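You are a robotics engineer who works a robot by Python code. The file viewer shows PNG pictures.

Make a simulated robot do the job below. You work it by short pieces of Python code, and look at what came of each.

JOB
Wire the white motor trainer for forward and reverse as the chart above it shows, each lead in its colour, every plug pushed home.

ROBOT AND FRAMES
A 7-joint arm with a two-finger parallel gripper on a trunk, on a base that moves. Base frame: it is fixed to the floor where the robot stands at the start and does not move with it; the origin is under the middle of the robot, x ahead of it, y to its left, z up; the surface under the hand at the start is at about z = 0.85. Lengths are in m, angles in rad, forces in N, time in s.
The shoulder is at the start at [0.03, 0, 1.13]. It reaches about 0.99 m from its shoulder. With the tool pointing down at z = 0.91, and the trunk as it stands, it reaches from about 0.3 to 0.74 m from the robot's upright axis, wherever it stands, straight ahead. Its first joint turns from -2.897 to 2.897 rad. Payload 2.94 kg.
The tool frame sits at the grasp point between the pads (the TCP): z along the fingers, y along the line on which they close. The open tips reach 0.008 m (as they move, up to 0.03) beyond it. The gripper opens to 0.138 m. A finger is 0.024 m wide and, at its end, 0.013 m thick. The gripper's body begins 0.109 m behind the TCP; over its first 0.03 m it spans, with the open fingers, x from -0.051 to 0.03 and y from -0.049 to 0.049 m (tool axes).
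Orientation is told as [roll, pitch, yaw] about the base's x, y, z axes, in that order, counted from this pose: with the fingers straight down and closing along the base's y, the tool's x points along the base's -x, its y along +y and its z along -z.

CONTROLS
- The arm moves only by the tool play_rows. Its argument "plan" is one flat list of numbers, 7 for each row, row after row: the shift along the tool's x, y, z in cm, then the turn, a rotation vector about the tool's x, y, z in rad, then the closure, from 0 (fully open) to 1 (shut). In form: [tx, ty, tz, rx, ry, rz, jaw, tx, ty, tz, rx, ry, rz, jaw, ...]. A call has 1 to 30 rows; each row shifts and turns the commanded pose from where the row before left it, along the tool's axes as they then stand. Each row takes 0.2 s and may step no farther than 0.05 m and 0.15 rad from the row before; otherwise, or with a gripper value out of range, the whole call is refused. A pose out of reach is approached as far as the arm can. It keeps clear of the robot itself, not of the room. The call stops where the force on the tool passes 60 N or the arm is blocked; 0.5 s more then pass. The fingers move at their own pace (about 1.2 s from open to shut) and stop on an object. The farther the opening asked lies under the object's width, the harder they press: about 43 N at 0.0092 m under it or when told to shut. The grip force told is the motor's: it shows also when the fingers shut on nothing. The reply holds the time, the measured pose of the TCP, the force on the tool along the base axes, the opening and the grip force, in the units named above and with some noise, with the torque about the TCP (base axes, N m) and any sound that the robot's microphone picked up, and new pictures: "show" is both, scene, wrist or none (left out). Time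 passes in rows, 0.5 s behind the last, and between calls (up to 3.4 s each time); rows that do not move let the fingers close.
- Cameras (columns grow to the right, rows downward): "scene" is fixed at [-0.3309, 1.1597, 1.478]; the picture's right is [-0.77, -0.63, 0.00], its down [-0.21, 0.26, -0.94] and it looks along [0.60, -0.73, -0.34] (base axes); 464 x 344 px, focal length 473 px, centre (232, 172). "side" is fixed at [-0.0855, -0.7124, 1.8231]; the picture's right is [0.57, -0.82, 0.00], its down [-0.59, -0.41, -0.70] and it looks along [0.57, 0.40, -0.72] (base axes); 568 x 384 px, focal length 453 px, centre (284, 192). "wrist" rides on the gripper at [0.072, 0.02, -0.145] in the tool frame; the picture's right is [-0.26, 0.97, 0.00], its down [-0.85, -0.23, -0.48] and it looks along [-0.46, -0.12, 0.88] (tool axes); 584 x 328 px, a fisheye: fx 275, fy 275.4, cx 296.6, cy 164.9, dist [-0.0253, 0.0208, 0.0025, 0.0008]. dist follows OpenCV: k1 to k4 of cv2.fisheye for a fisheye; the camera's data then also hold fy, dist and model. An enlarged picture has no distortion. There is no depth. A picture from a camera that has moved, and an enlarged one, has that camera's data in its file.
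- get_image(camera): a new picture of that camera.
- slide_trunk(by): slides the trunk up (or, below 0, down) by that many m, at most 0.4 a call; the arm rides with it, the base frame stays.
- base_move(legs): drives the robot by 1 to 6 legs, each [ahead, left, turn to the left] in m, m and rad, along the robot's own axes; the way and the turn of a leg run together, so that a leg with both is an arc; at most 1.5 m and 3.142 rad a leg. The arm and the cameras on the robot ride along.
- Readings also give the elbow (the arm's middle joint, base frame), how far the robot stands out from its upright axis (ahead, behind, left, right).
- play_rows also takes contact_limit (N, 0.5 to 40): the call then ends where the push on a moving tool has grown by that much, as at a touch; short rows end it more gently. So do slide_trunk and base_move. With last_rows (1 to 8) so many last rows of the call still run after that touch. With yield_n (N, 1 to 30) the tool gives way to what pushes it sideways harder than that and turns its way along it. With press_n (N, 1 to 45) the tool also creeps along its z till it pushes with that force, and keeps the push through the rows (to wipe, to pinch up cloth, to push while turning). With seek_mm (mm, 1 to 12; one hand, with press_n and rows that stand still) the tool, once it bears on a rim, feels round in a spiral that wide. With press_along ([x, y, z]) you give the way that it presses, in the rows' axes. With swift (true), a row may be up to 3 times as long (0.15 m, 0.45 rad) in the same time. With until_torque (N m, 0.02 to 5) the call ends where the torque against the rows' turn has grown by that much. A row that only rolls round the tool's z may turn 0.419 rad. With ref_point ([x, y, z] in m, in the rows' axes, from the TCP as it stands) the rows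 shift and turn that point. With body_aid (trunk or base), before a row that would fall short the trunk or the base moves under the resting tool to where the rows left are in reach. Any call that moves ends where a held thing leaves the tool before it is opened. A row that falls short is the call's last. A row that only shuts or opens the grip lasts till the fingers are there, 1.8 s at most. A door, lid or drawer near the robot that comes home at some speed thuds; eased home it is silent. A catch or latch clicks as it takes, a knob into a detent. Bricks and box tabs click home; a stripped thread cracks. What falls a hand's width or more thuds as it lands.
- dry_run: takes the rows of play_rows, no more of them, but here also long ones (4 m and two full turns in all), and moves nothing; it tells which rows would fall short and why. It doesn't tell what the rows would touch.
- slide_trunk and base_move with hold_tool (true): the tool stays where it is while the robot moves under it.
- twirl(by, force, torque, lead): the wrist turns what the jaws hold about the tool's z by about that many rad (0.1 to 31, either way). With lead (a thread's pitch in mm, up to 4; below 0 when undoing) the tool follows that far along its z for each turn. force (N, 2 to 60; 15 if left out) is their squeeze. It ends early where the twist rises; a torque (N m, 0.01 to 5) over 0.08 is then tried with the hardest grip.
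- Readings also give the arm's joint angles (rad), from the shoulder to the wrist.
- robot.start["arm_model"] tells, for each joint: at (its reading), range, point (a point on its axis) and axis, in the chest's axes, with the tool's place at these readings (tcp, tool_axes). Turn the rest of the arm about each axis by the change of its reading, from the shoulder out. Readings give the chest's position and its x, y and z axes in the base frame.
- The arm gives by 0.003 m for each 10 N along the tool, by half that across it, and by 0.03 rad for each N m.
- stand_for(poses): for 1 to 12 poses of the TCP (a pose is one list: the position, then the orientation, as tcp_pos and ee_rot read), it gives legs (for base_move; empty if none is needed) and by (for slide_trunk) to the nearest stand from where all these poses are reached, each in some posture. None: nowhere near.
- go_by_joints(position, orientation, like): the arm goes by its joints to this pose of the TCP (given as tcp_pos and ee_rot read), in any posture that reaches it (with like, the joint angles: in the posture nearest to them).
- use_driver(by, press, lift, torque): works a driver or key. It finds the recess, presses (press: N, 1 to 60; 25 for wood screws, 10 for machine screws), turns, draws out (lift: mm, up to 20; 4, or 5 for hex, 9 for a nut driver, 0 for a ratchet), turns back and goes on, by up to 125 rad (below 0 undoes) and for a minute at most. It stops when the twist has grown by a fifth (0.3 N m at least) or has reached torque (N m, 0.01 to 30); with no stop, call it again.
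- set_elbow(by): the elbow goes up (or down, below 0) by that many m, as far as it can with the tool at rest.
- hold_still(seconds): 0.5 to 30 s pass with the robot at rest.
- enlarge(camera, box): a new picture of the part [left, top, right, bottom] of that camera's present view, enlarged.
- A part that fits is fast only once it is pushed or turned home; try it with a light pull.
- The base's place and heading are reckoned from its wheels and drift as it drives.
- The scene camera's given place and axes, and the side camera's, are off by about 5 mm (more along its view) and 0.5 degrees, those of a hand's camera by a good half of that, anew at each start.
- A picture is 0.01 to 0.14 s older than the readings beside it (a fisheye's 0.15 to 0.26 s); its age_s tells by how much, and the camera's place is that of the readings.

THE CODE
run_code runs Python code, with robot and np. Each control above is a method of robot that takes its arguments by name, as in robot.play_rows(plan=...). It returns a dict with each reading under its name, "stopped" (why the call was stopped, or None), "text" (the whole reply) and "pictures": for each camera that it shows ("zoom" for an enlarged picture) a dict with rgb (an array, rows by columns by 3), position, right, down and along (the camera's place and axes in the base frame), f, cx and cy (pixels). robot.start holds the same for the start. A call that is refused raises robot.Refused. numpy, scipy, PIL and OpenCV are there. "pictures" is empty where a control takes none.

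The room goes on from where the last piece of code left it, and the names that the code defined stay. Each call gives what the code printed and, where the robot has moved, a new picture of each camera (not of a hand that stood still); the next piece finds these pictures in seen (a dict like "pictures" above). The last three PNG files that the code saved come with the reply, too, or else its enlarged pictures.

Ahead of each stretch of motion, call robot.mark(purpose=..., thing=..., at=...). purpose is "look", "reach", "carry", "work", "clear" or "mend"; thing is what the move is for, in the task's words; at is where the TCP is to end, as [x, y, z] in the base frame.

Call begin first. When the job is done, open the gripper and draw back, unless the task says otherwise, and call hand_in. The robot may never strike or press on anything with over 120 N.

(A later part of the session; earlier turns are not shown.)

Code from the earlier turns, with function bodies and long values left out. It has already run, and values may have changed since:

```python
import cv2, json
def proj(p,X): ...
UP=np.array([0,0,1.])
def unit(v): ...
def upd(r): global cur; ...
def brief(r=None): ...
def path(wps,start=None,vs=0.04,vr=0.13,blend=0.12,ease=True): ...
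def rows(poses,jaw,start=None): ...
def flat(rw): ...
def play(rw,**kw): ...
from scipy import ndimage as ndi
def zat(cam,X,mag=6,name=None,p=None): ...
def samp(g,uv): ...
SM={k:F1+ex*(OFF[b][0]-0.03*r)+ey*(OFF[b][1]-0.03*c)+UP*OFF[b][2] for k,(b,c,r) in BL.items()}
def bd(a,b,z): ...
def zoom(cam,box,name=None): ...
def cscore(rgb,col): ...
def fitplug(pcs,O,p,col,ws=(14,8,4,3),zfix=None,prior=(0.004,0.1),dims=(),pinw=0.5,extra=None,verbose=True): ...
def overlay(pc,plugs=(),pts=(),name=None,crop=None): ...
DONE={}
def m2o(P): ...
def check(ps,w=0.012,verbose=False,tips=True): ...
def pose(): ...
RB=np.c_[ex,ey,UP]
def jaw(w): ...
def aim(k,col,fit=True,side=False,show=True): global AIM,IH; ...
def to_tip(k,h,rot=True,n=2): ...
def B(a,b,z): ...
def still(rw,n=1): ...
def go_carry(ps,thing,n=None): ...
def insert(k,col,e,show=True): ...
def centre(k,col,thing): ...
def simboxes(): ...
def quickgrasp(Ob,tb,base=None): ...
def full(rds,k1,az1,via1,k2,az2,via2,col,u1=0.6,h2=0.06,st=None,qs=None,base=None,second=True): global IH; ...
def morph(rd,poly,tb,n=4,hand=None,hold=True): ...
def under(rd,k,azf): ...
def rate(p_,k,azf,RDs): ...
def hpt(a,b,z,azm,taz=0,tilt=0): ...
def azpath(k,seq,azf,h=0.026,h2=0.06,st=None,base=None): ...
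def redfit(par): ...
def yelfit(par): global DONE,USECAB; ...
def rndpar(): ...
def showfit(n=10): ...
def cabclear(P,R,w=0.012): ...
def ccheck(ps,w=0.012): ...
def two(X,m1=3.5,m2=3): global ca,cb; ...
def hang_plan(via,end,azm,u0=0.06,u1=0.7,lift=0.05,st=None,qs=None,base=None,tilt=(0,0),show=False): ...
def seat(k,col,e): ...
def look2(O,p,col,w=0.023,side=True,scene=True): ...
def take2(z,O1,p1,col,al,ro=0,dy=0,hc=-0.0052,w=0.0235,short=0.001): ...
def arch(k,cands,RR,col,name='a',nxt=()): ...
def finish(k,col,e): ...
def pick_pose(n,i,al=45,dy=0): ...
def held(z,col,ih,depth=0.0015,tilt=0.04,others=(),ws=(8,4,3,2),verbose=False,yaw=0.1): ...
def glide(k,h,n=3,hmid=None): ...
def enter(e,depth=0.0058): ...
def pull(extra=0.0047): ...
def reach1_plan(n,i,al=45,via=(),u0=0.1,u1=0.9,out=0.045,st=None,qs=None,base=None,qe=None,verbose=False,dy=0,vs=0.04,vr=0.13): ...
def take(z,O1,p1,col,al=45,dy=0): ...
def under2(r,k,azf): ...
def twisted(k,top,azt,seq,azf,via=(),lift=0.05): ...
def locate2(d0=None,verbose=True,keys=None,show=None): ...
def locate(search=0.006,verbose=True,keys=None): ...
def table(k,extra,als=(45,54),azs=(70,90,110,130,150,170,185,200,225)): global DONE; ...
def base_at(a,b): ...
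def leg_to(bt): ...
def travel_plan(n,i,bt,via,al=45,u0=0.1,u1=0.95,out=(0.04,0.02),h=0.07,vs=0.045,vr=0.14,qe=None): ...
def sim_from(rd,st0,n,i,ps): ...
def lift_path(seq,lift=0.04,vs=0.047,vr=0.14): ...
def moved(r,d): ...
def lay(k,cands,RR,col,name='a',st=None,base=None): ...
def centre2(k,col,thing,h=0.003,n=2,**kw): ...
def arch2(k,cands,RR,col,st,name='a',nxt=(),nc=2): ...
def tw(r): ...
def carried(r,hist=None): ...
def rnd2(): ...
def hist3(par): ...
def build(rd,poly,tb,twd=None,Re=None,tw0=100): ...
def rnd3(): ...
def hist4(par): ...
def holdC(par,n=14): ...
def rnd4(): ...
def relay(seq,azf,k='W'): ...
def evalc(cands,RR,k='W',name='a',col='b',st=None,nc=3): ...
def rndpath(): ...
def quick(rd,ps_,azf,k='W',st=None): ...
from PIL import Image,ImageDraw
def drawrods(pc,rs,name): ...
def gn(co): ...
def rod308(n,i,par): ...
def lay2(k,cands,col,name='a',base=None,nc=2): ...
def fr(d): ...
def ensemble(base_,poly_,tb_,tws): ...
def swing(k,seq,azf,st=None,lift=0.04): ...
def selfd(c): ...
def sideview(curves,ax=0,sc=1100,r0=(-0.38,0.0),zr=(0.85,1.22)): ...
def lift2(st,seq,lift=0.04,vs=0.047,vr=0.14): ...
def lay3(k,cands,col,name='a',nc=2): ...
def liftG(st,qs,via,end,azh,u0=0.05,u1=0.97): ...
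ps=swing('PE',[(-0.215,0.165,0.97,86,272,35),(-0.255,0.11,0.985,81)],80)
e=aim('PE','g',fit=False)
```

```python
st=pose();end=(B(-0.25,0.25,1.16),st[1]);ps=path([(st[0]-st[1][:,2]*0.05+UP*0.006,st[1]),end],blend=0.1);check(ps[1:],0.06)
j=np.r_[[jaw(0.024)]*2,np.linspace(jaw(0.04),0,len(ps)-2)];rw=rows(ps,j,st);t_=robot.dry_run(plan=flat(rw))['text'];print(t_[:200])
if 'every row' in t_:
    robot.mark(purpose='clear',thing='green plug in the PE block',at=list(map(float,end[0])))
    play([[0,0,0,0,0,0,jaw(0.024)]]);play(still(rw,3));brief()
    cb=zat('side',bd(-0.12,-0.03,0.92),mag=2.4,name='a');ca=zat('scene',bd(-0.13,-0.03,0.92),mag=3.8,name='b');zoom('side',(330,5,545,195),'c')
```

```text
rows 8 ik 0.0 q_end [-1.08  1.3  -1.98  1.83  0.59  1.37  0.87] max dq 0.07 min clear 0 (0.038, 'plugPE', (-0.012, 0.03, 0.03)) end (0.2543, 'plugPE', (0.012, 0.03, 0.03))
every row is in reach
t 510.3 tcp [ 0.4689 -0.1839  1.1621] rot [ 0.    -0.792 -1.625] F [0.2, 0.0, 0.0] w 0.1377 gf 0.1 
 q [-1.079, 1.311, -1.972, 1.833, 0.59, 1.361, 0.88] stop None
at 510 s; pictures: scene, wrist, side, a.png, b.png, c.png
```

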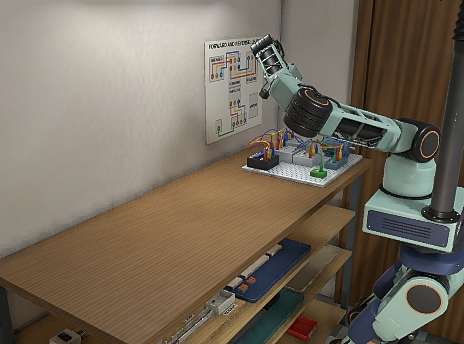

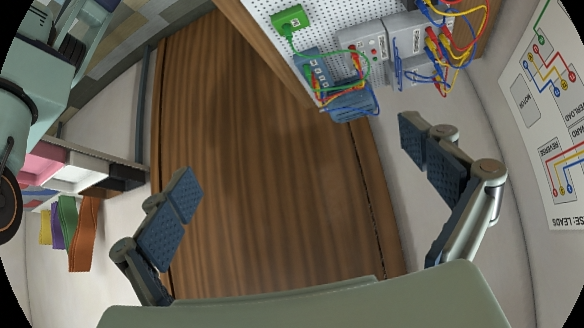

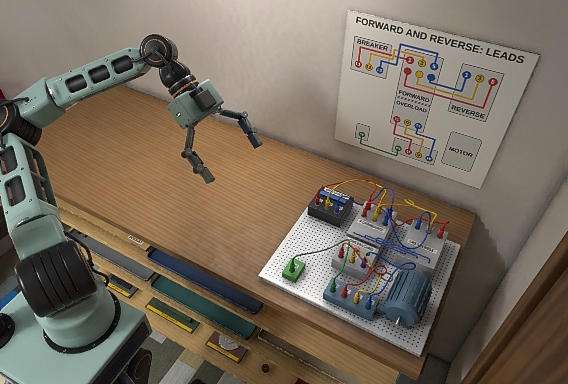

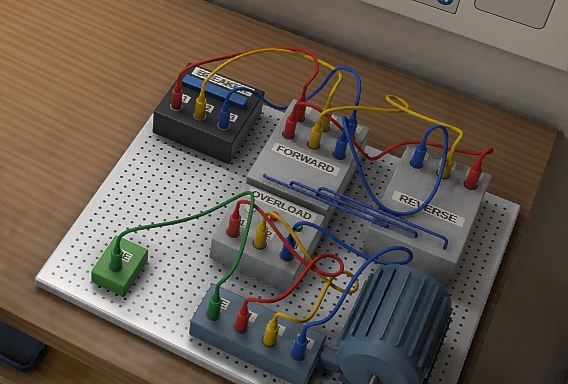

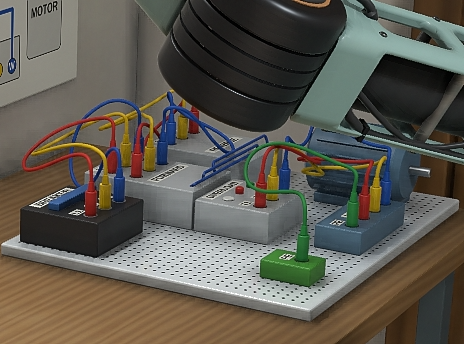

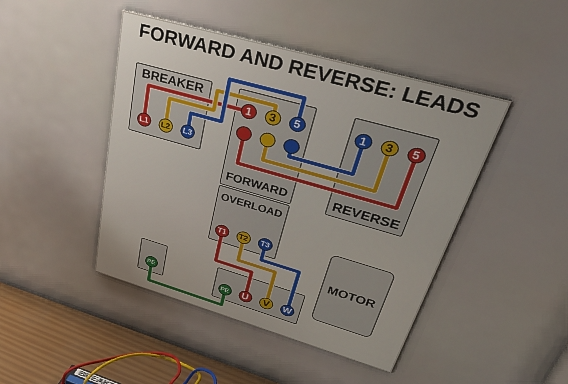

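```python
order=['L1','L2','L3','F1','F3','F5','G1','G3','G5','R1','R3','R5','T1','T2','T3','U','V','W','PM','PE'];print(len(DONE),set(order)-set(DONE))
tiles={'side':[],'scene':[]}
for k in order:
    V=[zat('side',SM[k]+UP*0.016,mag=16),zat('scene',SM[k]+UP*0.016,mag=16)];o=[]
    try:
        O_,p_=fitplug(V,SM[k]+UP*0.0002,-UP,DONE[k],ws=(5,3,2),pinw=0.0,verbose=False,prior=(0.002,0.02));o=((O_-SM[k])@RB*1e3).round(1)
    except Exception as ex: o=str(ex)[:40]
    print(k,DONE[k],o)
    for q,nm in zip(V,tiles):
        u,v=proj(q,SM[k]+UP*0.014)[0].astype(int);im=q['rgb'].copy();h_,w_=(135,95) if nm=='side' else (110,75)
        c=cv2.resize(np.ascontiguousarray(im[max(0,v-h_):v+h_,max(0,u-w_):u+w_]),(190,270));cv2.putText(c,k,(4,20),0,0.7,(255,0,255),2);tiles[nm].append(c)
for nm,fn in (('side','a'),('scene','b')):
    t=tiles[nm]+[np.zeros_like(tiles[nm][0])];Image.fromarray(np.vstack([np.hstack(t[i:i+7]) for i in (0,7,14)])).save(fn+'.png')
```

```text
20 set()
L1 r [ 0.2 -0.  -0.4]
L2 y [ 0.2 -0.1 -0.4]
L3 b [ 0.2  0.  -0.4]
F1 r [ 0.2  0.3 -0.7]
F3 y [ 0.4  0.3 -0.6]
F5 b [-0.3  0.6 -0.3]
G1 r [ 0.2 -0.3 -0.3]
G3 y [ 0.1 -0.2 -0.4]
G5 b [ 0.3 -0.  -0.7]
R1 b [ 0.4 -0.1 -0.6]
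R3 y [ 0.1 -0.1 -0.4]
R5 r [ 0.4 -0.  -0.6]
T1 r [ 0.2 -0.2 -0.7]
T2 y [ 0.2 -0.2 -0.5]
T3 b [ 0.1 -0.1 -0.4]
U r [ 0.3  0.1 -0.6]
V y [ 0.1 -0.2 -0.4]
W b [ 0.3  0.1 -0.7]
PM g [ 0.2 -0.1 -0.7]
PE g [-0.  -0.3 -0.1]
at 510 s; pictures: a.png, b.png
```

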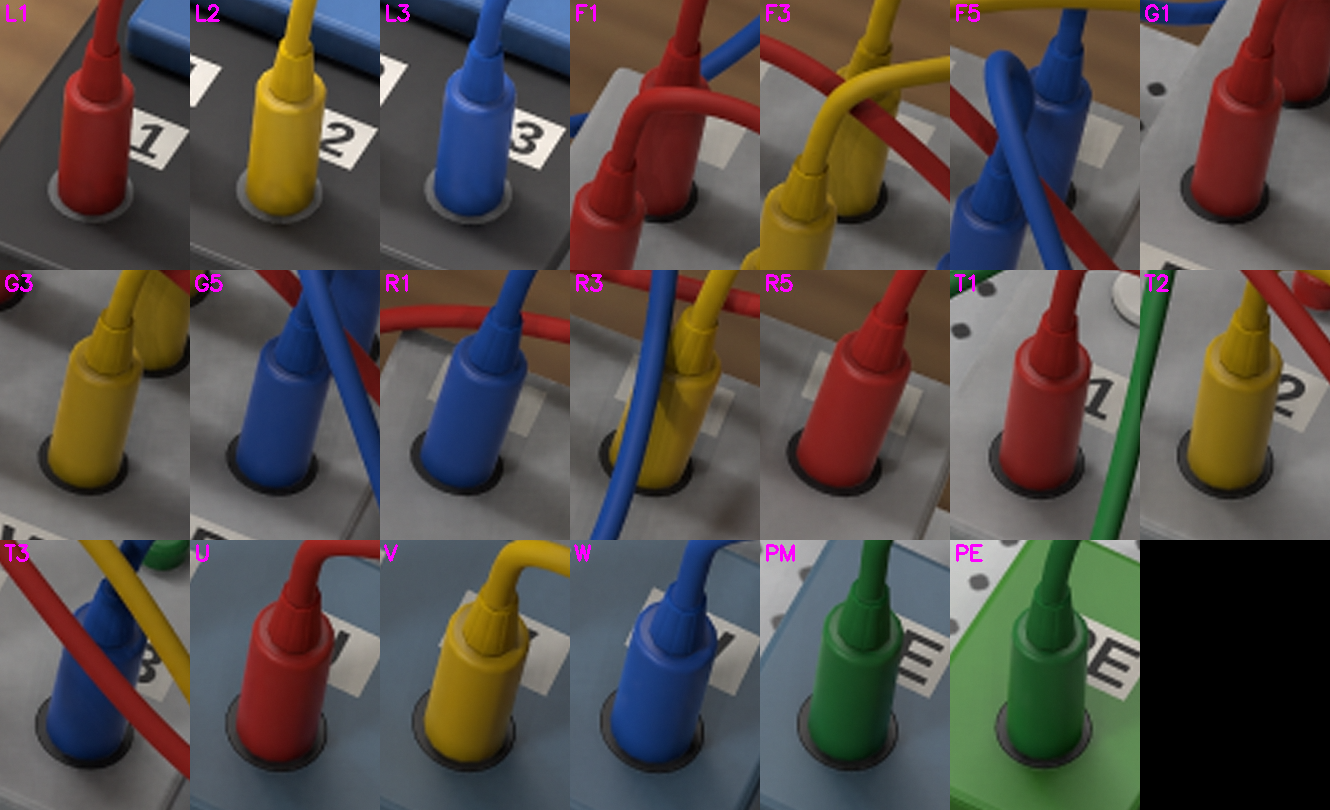

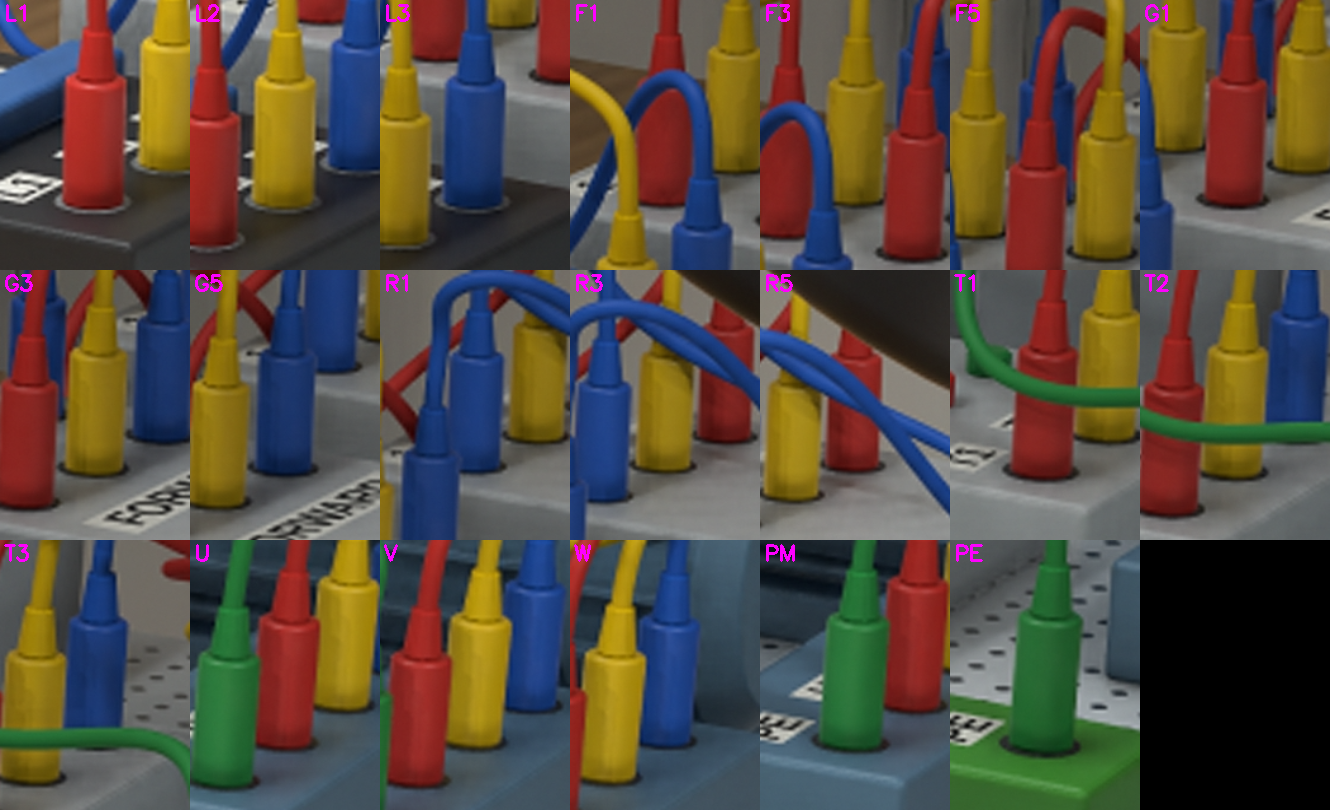

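```python
ims=[]
for k in ('PE','PM','L1','T1'):
    row=[]
    for cam,mag in (('scene',30),('side',26),('wrist',10)):
        q=zat(cam,(m2o(SM[k]) if False else SM[k])+UP*0.012,mag=mag);im=q['rgb'];h_,w_=im.shape[:2];s_=min(h_,w_);c=cv2.resize(np.ascontiguousarray(im[(h_-s_)//2:(h_+s_)//2,(w_-s_)//2:(w_+s_)//2]),(340,340));row.append(c)
    ims.append(np.vstack(row))
Image.fromarray(np.hstack(ims)).save('a.png')
# height of the body's shoulder and of the sleeve's end, from the scene view
for k in ('PE','PM','U','T1','L1','L2'):
    q=zat('scene',SM[k]+UP*0.018,mag=20);zs_=np.arange(-0.006,0.042,0.0001);g=ndi.gaussian_filter(q['rgb'].astype(float),(1.5,1.5,0));v=unit(np.cross(q['along'],UP))
    col=(cscore(q['rgb'],DONE[k])>1).astype(float)
    edge=np.mean([samp(g.mean(-1),proj(q,SM[k]+np.outer(zs_,UP)-unit(q['along']*[1,1,0])*0.006+v*s)) for s in (-0.001,0,0.001)],0);dv_=np.gradient(ndi.gaussian_filter1d(edge,3))
    m=(zs_>-0.003)&(zs_<0.003);m2=(zs_>0.022)&(zs_<0.029);print(k,'foot',(zs_[m][np.argmax(dv_[m])]*1e3).round(1),'shoulder',(zs_[m2][np.argmax(np.abs(dv_[m2]))]*1e3).round(1))
```

```text
PE foot 1.3 shoulder 26.8
PM foot 1.1 shoulder 26.7
U foot 1.0 shoulder 26.4
T1 foot 1.2 shoulder 26.5
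L1 foot -0.8 shoulder 26.5
L2 foot -0.5 shoulder 26.5
at 510 s; pictures: a.png
```

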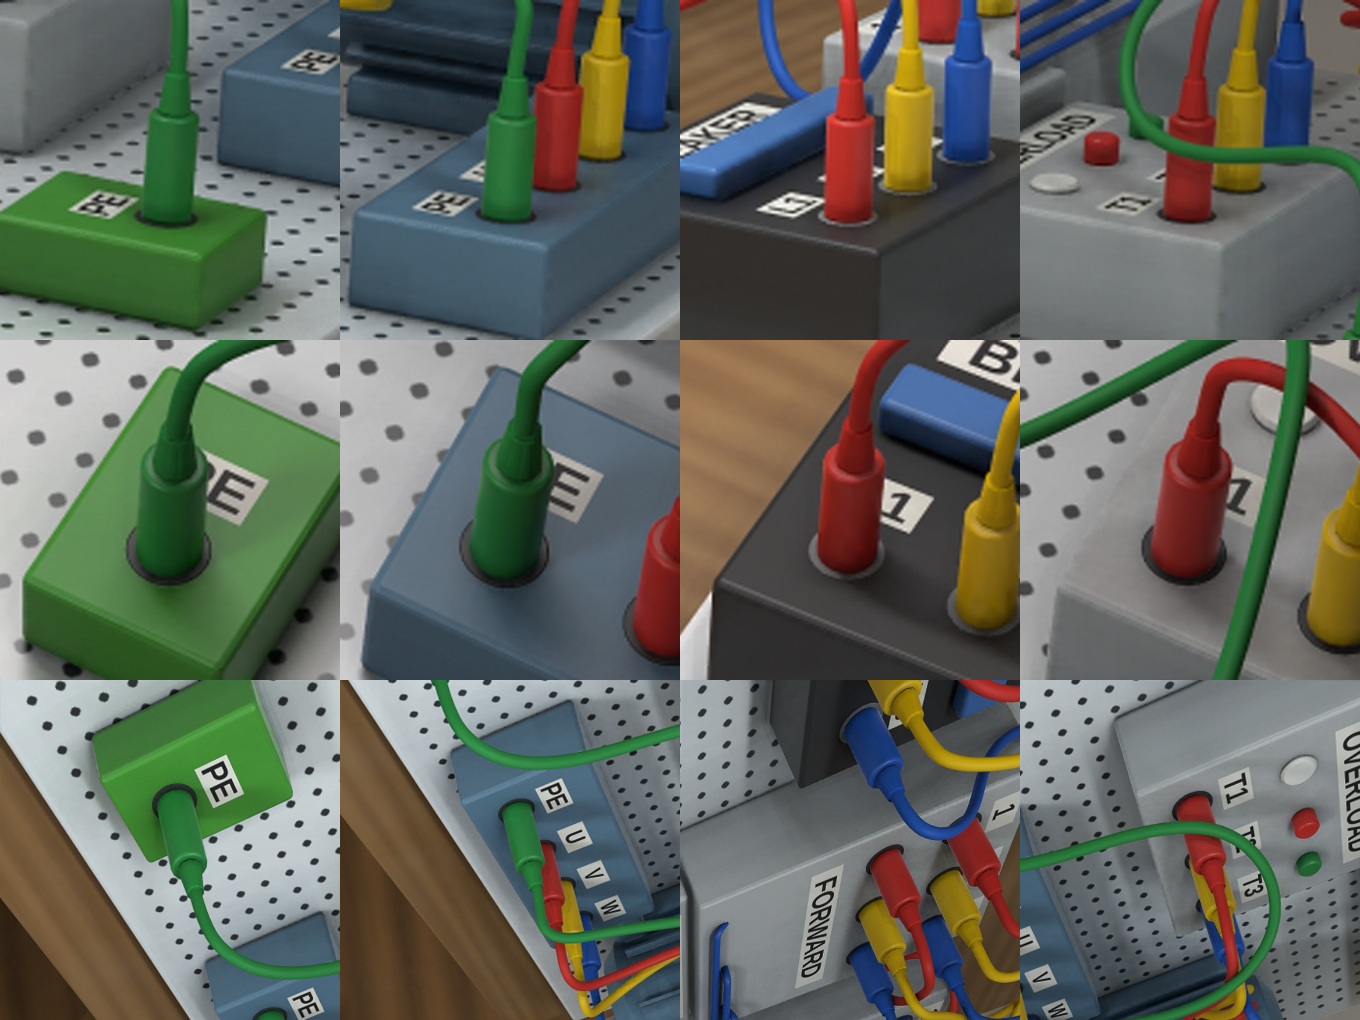

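Request:
hand_in()

```text
Handed in.
```

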